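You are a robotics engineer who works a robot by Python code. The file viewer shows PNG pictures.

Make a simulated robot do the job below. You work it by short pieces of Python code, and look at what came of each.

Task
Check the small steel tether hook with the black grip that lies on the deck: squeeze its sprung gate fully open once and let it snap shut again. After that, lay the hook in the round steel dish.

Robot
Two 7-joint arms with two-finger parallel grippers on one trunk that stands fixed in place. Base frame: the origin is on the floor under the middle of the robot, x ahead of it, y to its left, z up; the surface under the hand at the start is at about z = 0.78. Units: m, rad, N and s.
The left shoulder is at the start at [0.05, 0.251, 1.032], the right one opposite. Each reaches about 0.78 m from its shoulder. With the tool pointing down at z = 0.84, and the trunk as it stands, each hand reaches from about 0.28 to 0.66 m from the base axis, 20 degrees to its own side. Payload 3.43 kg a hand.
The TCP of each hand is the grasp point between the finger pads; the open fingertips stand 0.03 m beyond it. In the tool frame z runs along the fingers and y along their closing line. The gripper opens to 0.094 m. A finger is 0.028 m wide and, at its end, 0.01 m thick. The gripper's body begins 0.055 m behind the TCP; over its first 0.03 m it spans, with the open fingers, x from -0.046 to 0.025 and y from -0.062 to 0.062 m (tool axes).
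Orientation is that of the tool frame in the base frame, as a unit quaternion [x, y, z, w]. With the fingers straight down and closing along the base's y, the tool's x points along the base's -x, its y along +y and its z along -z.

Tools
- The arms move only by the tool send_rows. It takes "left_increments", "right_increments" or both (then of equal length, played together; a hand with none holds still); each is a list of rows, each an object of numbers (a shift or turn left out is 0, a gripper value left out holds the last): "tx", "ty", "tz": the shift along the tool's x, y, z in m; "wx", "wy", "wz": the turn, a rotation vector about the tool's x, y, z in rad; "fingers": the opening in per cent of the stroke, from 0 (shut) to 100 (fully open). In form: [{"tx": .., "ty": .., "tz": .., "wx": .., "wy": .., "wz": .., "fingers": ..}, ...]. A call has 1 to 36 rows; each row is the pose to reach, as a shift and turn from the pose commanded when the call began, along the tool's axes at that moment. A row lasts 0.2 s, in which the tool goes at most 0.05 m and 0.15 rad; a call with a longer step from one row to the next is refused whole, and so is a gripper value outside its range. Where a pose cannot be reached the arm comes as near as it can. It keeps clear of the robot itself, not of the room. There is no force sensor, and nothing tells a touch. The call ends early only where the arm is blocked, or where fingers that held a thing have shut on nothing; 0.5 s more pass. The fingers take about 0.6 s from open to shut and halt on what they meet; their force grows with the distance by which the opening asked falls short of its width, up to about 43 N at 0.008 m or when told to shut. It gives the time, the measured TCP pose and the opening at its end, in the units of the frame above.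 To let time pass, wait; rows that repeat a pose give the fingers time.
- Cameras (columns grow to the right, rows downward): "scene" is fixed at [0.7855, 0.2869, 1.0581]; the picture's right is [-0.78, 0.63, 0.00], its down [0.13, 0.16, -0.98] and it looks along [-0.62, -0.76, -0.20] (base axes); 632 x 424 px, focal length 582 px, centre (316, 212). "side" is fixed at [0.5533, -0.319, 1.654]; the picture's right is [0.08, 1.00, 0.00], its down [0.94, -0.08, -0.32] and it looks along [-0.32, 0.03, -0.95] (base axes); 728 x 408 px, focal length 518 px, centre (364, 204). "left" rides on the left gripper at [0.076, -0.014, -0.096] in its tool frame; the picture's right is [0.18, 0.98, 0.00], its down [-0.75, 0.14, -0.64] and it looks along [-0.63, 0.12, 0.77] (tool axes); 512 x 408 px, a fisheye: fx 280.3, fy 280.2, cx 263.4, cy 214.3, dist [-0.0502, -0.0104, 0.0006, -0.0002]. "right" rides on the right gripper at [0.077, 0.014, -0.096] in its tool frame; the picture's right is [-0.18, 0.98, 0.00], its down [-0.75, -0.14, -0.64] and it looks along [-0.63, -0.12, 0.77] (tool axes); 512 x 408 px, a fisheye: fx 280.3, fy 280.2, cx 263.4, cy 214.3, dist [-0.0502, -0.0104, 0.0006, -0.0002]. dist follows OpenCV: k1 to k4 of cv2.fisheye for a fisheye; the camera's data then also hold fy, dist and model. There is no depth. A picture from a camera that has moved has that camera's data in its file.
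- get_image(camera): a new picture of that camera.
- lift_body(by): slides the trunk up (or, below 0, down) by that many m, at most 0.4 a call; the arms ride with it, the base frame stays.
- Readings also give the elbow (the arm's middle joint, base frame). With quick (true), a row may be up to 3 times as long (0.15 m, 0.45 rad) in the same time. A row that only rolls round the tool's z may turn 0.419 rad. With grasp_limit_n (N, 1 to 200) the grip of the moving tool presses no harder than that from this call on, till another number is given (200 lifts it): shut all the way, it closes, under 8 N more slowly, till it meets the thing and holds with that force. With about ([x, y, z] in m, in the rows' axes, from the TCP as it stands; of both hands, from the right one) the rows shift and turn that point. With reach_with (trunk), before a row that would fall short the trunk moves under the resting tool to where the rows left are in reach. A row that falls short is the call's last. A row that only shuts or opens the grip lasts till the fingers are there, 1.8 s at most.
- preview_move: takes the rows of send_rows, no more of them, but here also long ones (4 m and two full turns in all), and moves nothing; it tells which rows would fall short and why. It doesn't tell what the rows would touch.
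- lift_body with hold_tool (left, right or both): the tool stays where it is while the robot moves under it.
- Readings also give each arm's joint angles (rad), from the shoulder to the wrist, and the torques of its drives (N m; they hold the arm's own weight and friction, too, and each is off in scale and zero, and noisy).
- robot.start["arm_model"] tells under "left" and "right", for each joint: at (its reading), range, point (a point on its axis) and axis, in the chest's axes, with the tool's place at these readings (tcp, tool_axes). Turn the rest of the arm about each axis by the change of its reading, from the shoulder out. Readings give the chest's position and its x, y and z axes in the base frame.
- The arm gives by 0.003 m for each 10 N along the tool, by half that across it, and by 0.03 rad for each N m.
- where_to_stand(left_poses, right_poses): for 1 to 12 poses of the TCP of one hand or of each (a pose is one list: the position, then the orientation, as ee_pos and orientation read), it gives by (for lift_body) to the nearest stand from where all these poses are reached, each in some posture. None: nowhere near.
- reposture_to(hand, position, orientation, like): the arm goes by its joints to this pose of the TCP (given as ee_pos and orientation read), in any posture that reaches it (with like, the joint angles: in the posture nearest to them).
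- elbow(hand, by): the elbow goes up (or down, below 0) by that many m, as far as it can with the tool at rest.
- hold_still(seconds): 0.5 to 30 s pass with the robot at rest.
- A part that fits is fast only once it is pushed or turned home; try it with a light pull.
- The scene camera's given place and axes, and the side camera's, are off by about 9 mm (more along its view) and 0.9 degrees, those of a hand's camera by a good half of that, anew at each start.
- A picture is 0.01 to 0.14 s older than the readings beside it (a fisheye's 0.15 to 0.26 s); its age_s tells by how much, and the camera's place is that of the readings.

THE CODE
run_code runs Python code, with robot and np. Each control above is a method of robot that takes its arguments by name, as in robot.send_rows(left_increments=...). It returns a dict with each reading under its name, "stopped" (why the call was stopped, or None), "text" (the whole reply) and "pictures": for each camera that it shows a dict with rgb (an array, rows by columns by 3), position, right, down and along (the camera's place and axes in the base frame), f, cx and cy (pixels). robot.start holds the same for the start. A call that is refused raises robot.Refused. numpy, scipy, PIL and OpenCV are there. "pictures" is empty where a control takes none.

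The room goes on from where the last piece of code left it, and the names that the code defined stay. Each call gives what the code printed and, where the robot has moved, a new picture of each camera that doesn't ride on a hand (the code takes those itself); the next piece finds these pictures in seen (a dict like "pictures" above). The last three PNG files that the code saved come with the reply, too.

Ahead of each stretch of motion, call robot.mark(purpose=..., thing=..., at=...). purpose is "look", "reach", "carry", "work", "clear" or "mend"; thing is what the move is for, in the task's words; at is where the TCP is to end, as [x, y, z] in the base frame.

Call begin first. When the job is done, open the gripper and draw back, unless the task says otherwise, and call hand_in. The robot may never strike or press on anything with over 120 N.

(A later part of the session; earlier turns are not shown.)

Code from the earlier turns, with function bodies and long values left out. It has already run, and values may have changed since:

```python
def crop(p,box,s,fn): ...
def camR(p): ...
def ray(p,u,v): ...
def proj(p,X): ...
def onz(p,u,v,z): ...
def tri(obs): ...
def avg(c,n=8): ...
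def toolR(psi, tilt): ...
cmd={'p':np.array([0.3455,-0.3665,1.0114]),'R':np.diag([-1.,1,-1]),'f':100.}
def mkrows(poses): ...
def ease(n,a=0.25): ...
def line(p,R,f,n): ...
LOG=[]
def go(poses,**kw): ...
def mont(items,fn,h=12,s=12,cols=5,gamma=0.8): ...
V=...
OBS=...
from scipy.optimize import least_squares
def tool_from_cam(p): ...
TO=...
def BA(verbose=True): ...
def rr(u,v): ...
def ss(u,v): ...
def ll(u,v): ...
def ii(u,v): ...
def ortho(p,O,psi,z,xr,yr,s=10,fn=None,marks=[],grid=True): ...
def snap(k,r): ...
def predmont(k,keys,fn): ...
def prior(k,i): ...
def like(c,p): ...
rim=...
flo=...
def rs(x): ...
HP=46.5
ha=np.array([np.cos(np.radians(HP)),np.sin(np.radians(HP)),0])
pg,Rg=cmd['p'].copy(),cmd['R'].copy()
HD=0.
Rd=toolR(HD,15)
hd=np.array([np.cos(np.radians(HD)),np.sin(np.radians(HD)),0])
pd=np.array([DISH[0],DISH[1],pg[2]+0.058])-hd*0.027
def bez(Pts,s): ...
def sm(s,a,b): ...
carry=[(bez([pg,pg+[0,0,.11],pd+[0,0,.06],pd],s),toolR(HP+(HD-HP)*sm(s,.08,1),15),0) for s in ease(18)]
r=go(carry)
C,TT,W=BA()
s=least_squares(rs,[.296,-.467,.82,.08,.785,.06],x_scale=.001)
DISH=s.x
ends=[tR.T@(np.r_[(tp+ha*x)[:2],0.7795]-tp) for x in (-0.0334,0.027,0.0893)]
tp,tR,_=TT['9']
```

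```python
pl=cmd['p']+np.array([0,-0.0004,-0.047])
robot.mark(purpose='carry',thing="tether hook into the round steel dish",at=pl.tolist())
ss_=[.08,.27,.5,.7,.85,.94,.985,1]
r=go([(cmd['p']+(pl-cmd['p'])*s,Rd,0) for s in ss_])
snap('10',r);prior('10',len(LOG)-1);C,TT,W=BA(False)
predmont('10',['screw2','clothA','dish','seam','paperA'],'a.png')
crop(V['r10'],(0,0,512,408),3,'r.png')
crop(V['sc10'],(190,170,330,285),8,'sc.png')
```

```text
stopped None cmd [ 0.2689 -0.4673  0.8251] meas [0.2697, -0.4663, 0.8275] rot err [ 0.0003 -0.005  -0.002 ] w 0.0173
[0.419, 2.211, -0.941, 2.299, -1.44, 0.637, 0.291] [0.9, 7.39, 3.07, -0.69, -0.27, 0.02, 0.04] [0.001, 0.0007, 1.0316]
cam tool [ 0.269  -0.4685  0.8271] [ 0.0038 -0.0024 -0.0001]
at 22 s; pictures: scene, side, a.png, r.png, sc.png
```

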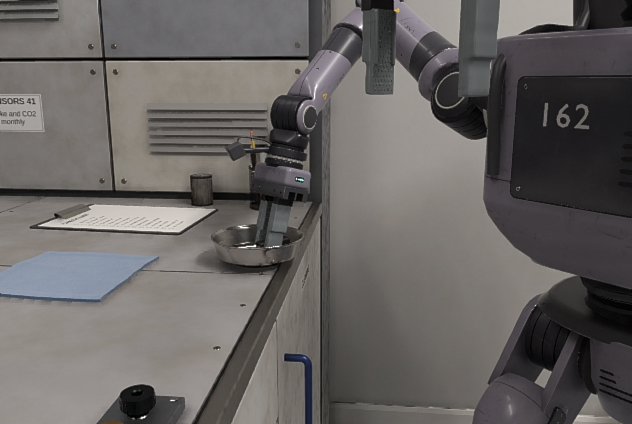

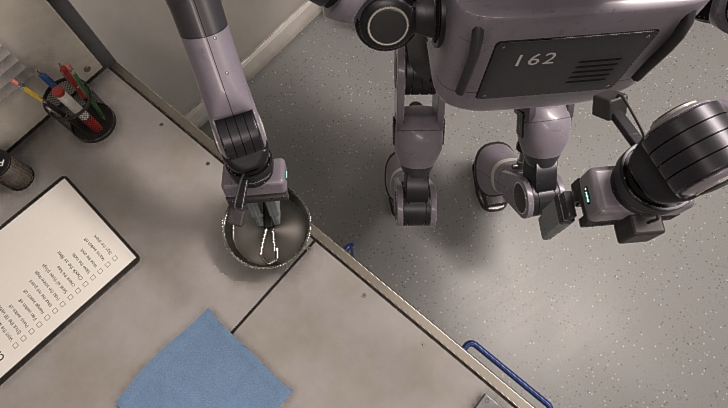

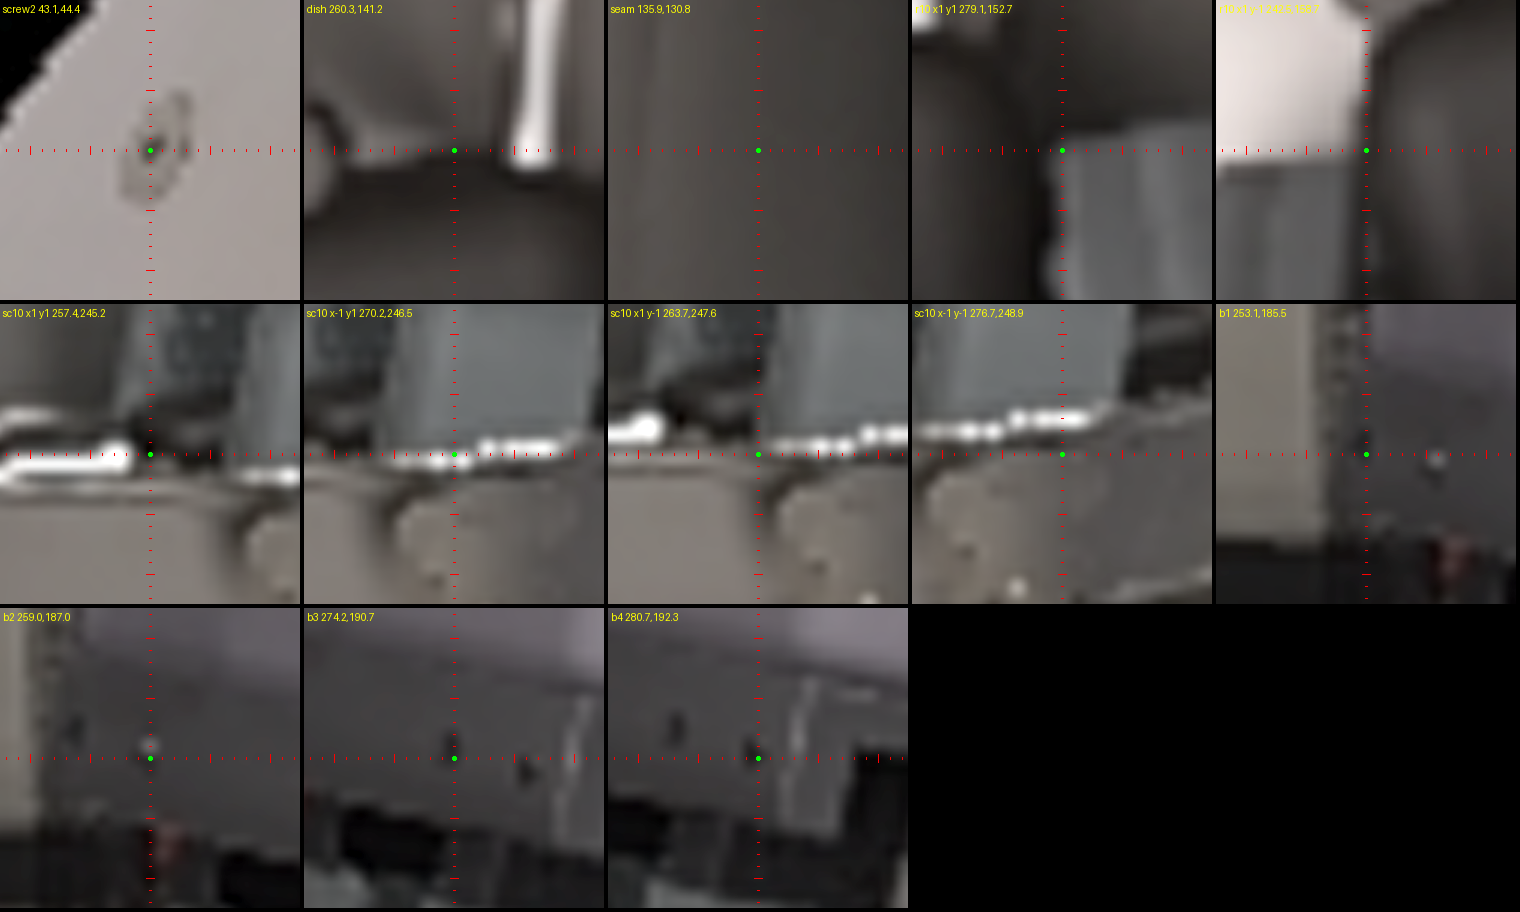

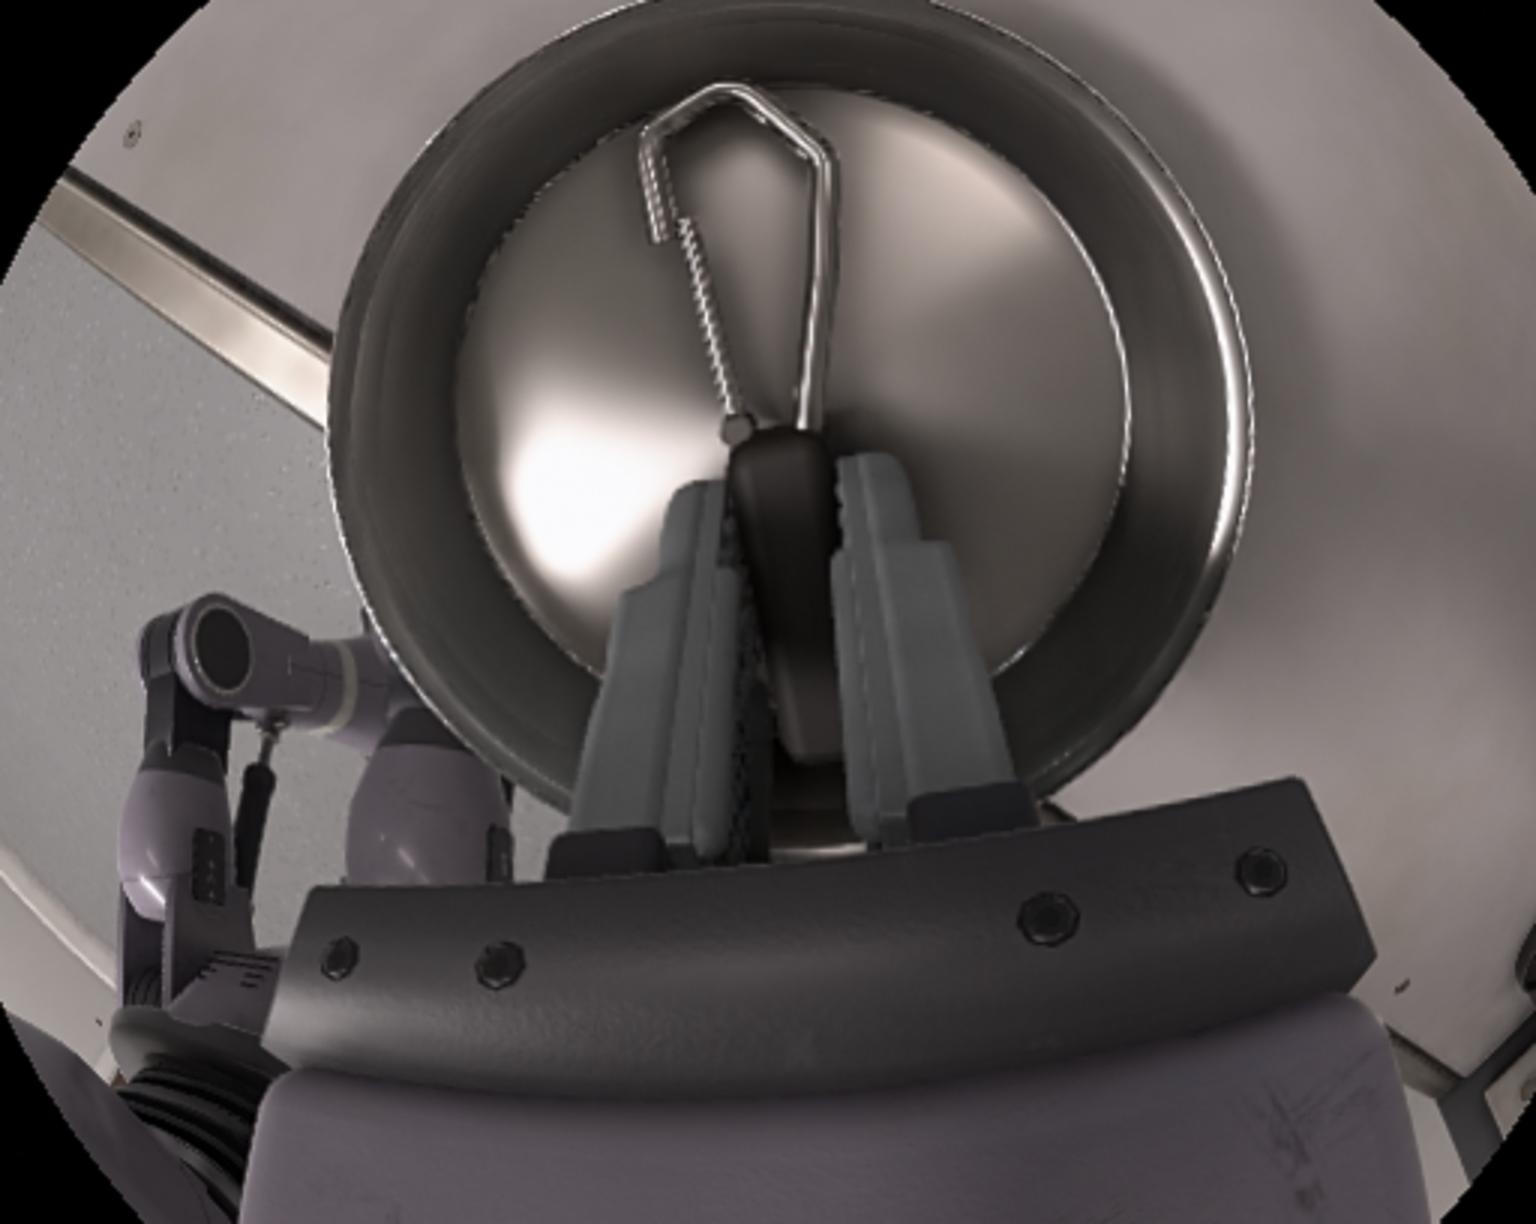

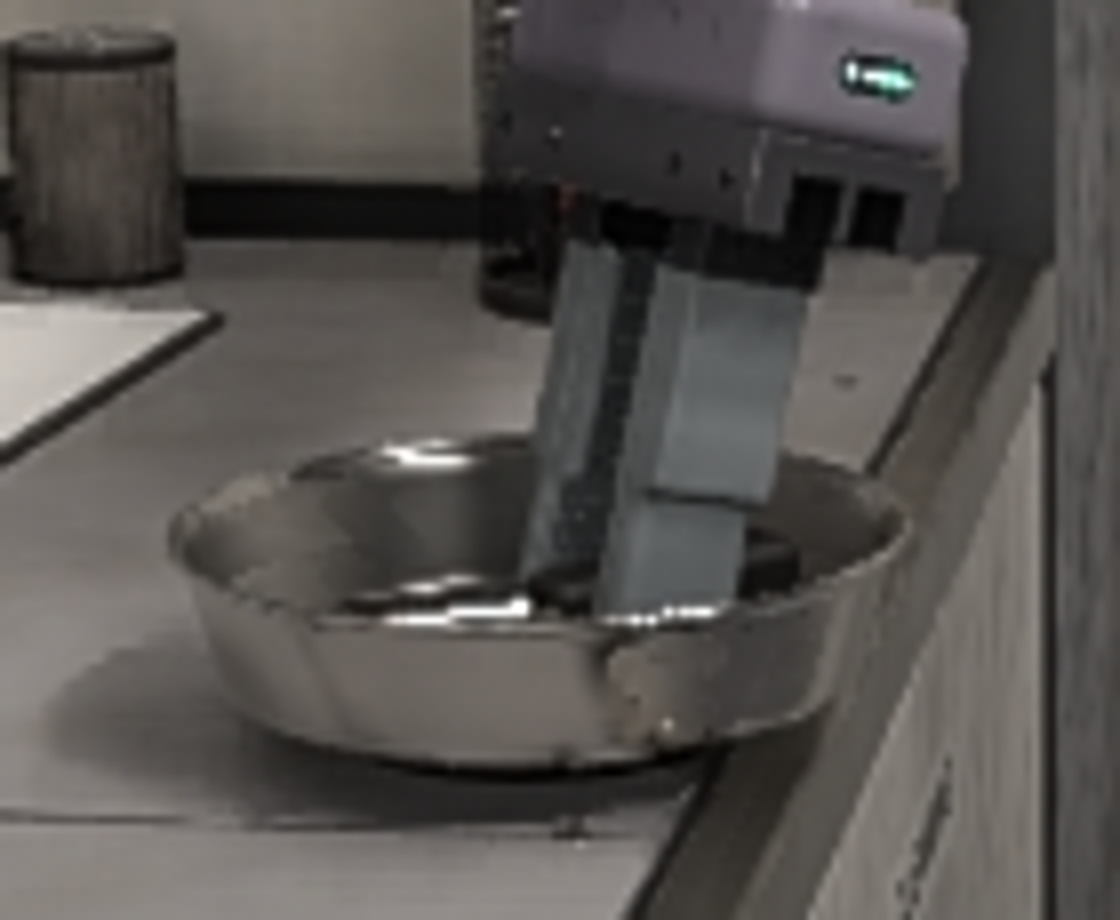

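```python
pa=pl+[0,0,.002];pe=pl+np.array([-0.015,0,.15])
robot.mark(purpose='clear',thing="tether hook in the round steel dish",at=pe.tolist())
poses=[(pa,Rd,38)]
r=go(poses+[(pa,Rd,38)])
assert r['right_gripper_width']>0.03
r=go([(pa+(pe-pa)*s,Rd,38+62*sm(s,.3,.9)) for s in ease(10)],grasp_limit_n=200)
snap('11',r)
crop(V['r11'],(0,0,512,408),3,'r.png')
crop(V['si11'],(205,165,335,285),8,'si.png')
```

```text
stopped None cmd [ 0.2689 -0.4673  0.8271] meas [0.2696, -0.4664, 0.8274] rot err [ 0.    -0.003  0.   ] w 0.0361
[0.417, 2.211, -0.937, 2.3, -1.442, 0.639, 0.295] [2.79, 7.03, 4.04, -0.76, -0.08, -0.33, 0.0] [0.0011, 0.0003, 1.0315]
stopped None cmd [ 0.2539 -0.4673  0.9751] meas [0.2534, -0.4666, 0.9767] rot err [-0.002  -0.003  -0.0003] w 0.0943
[0.812, 2.346, -0.702, 2.229, -1.035, 1.201, 0.086] [0.24, 4.94, 4.79, -2.42, -0.04, -0.26, 0.05] [0.0011, 0.0003, 1.0316]
cam tool [ 0.2534 -0.4672  0.9748] [ 0.0014 -0.0014  0.0007]
at 25 s; pictures: scene, side, r.png, si.png
```

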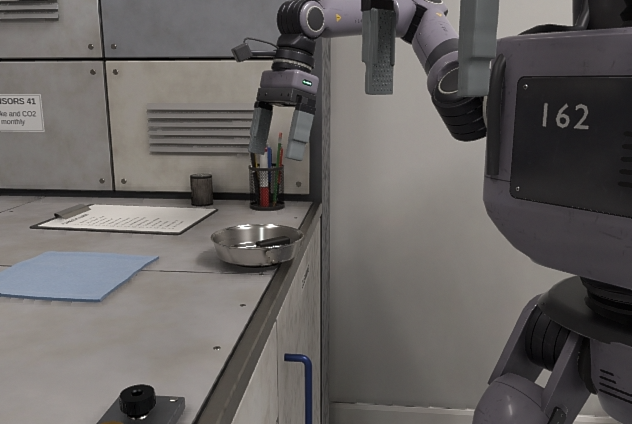

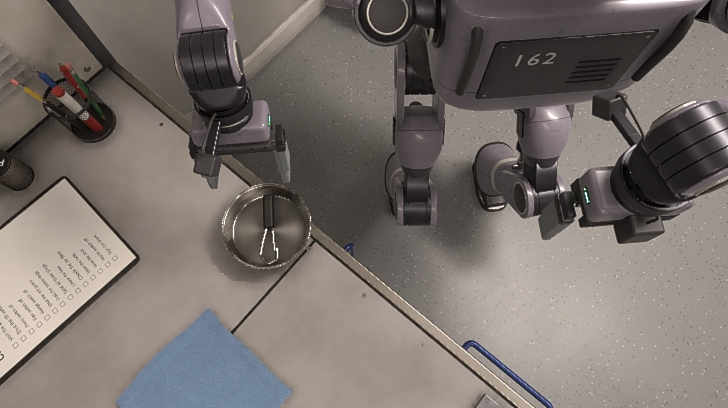

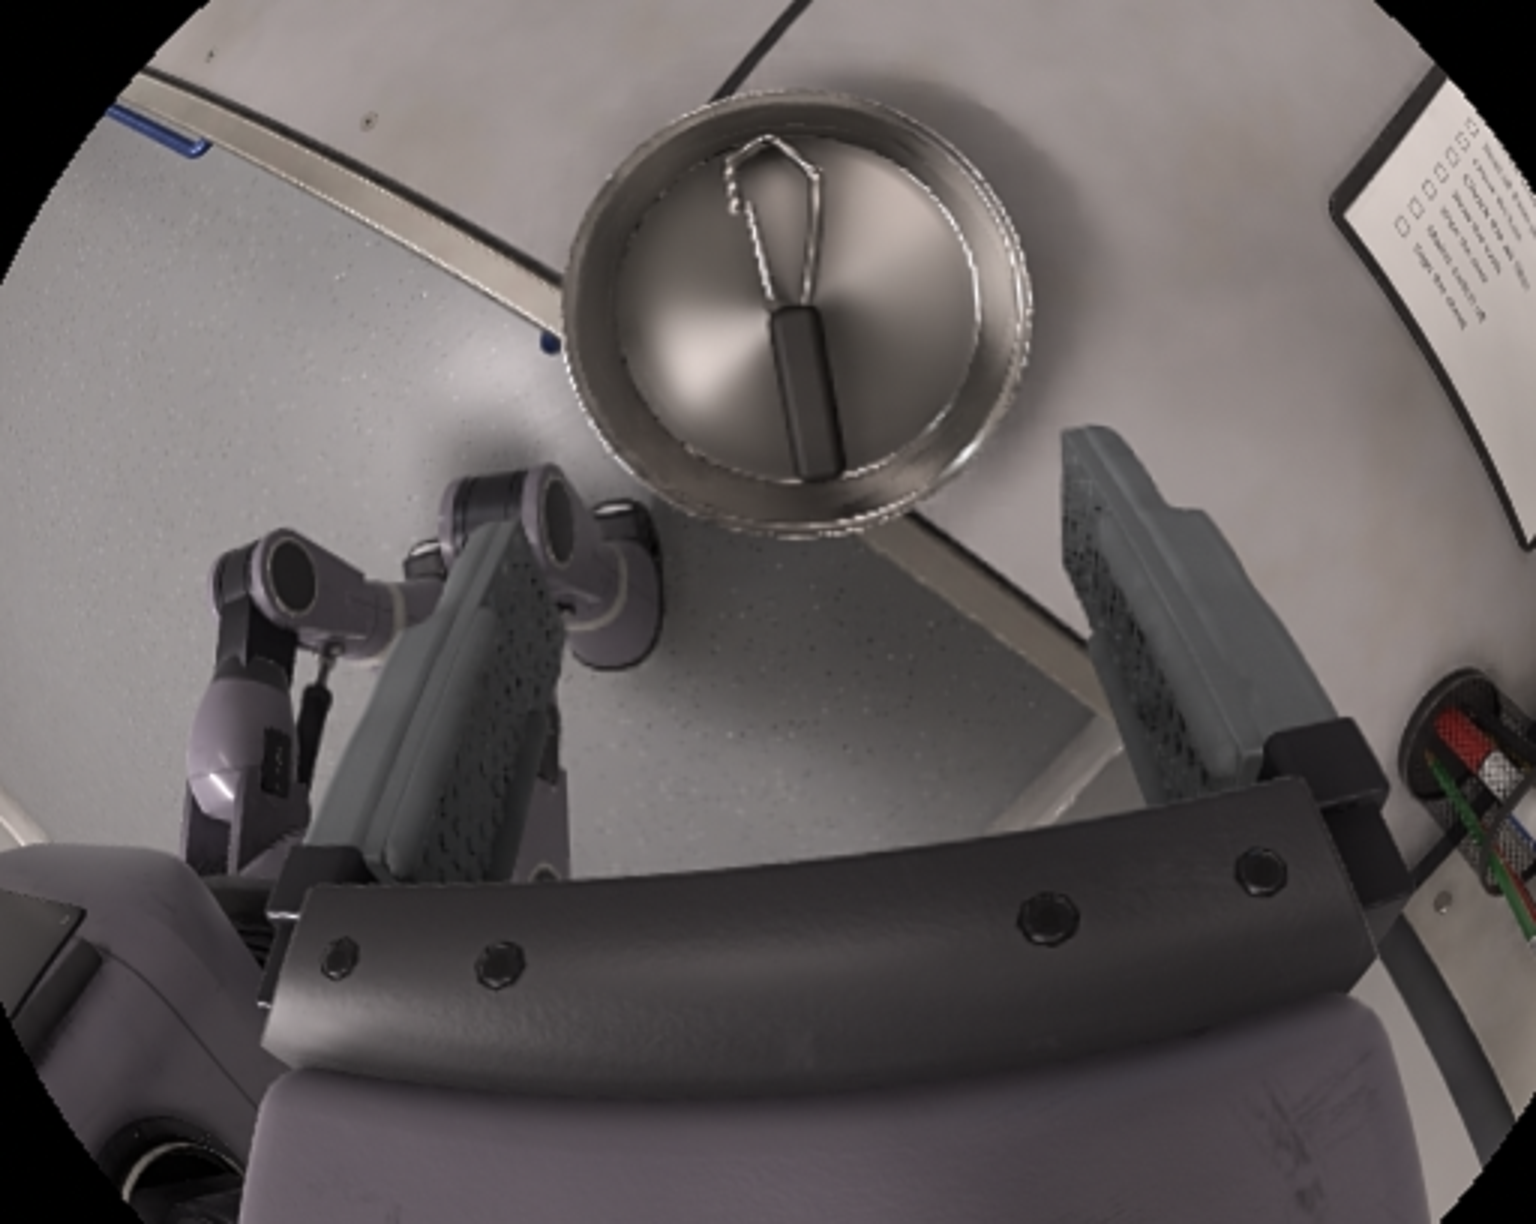

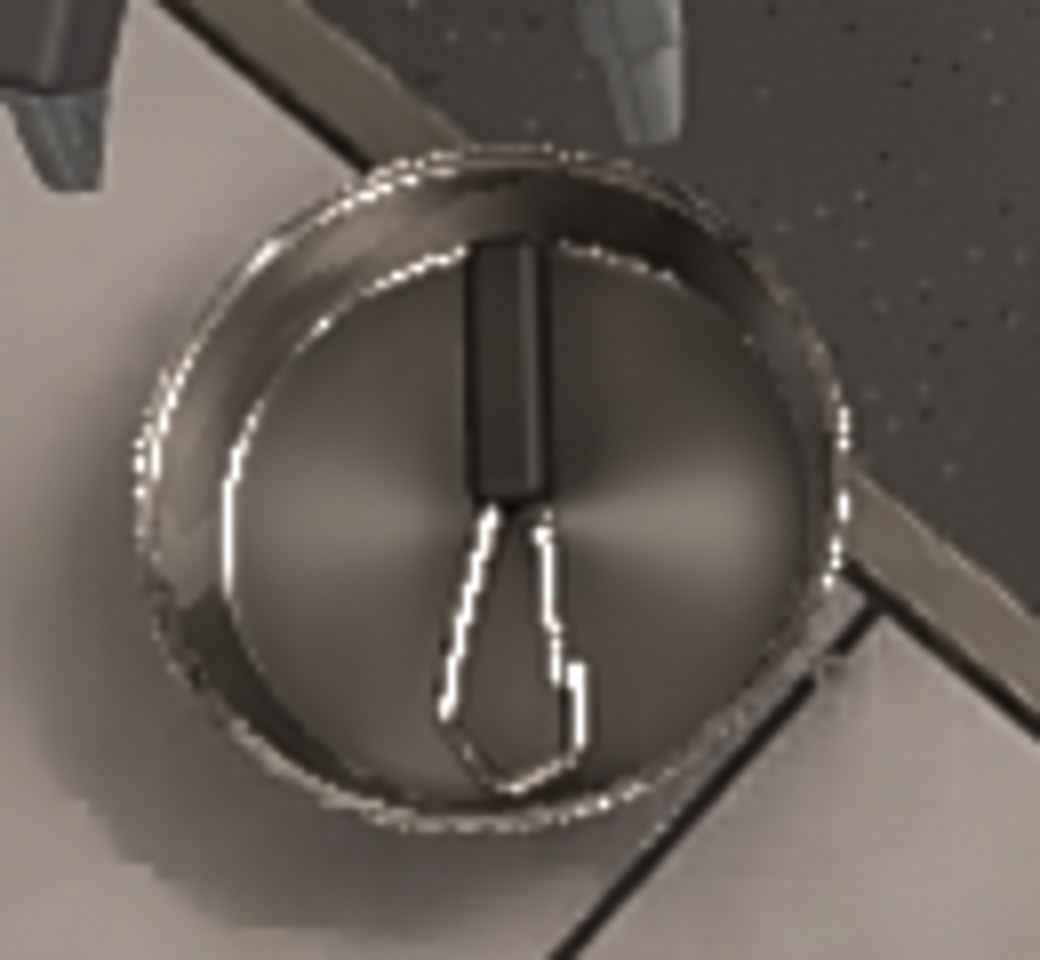

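Request:
hand_in()

```text
Handed in.
```

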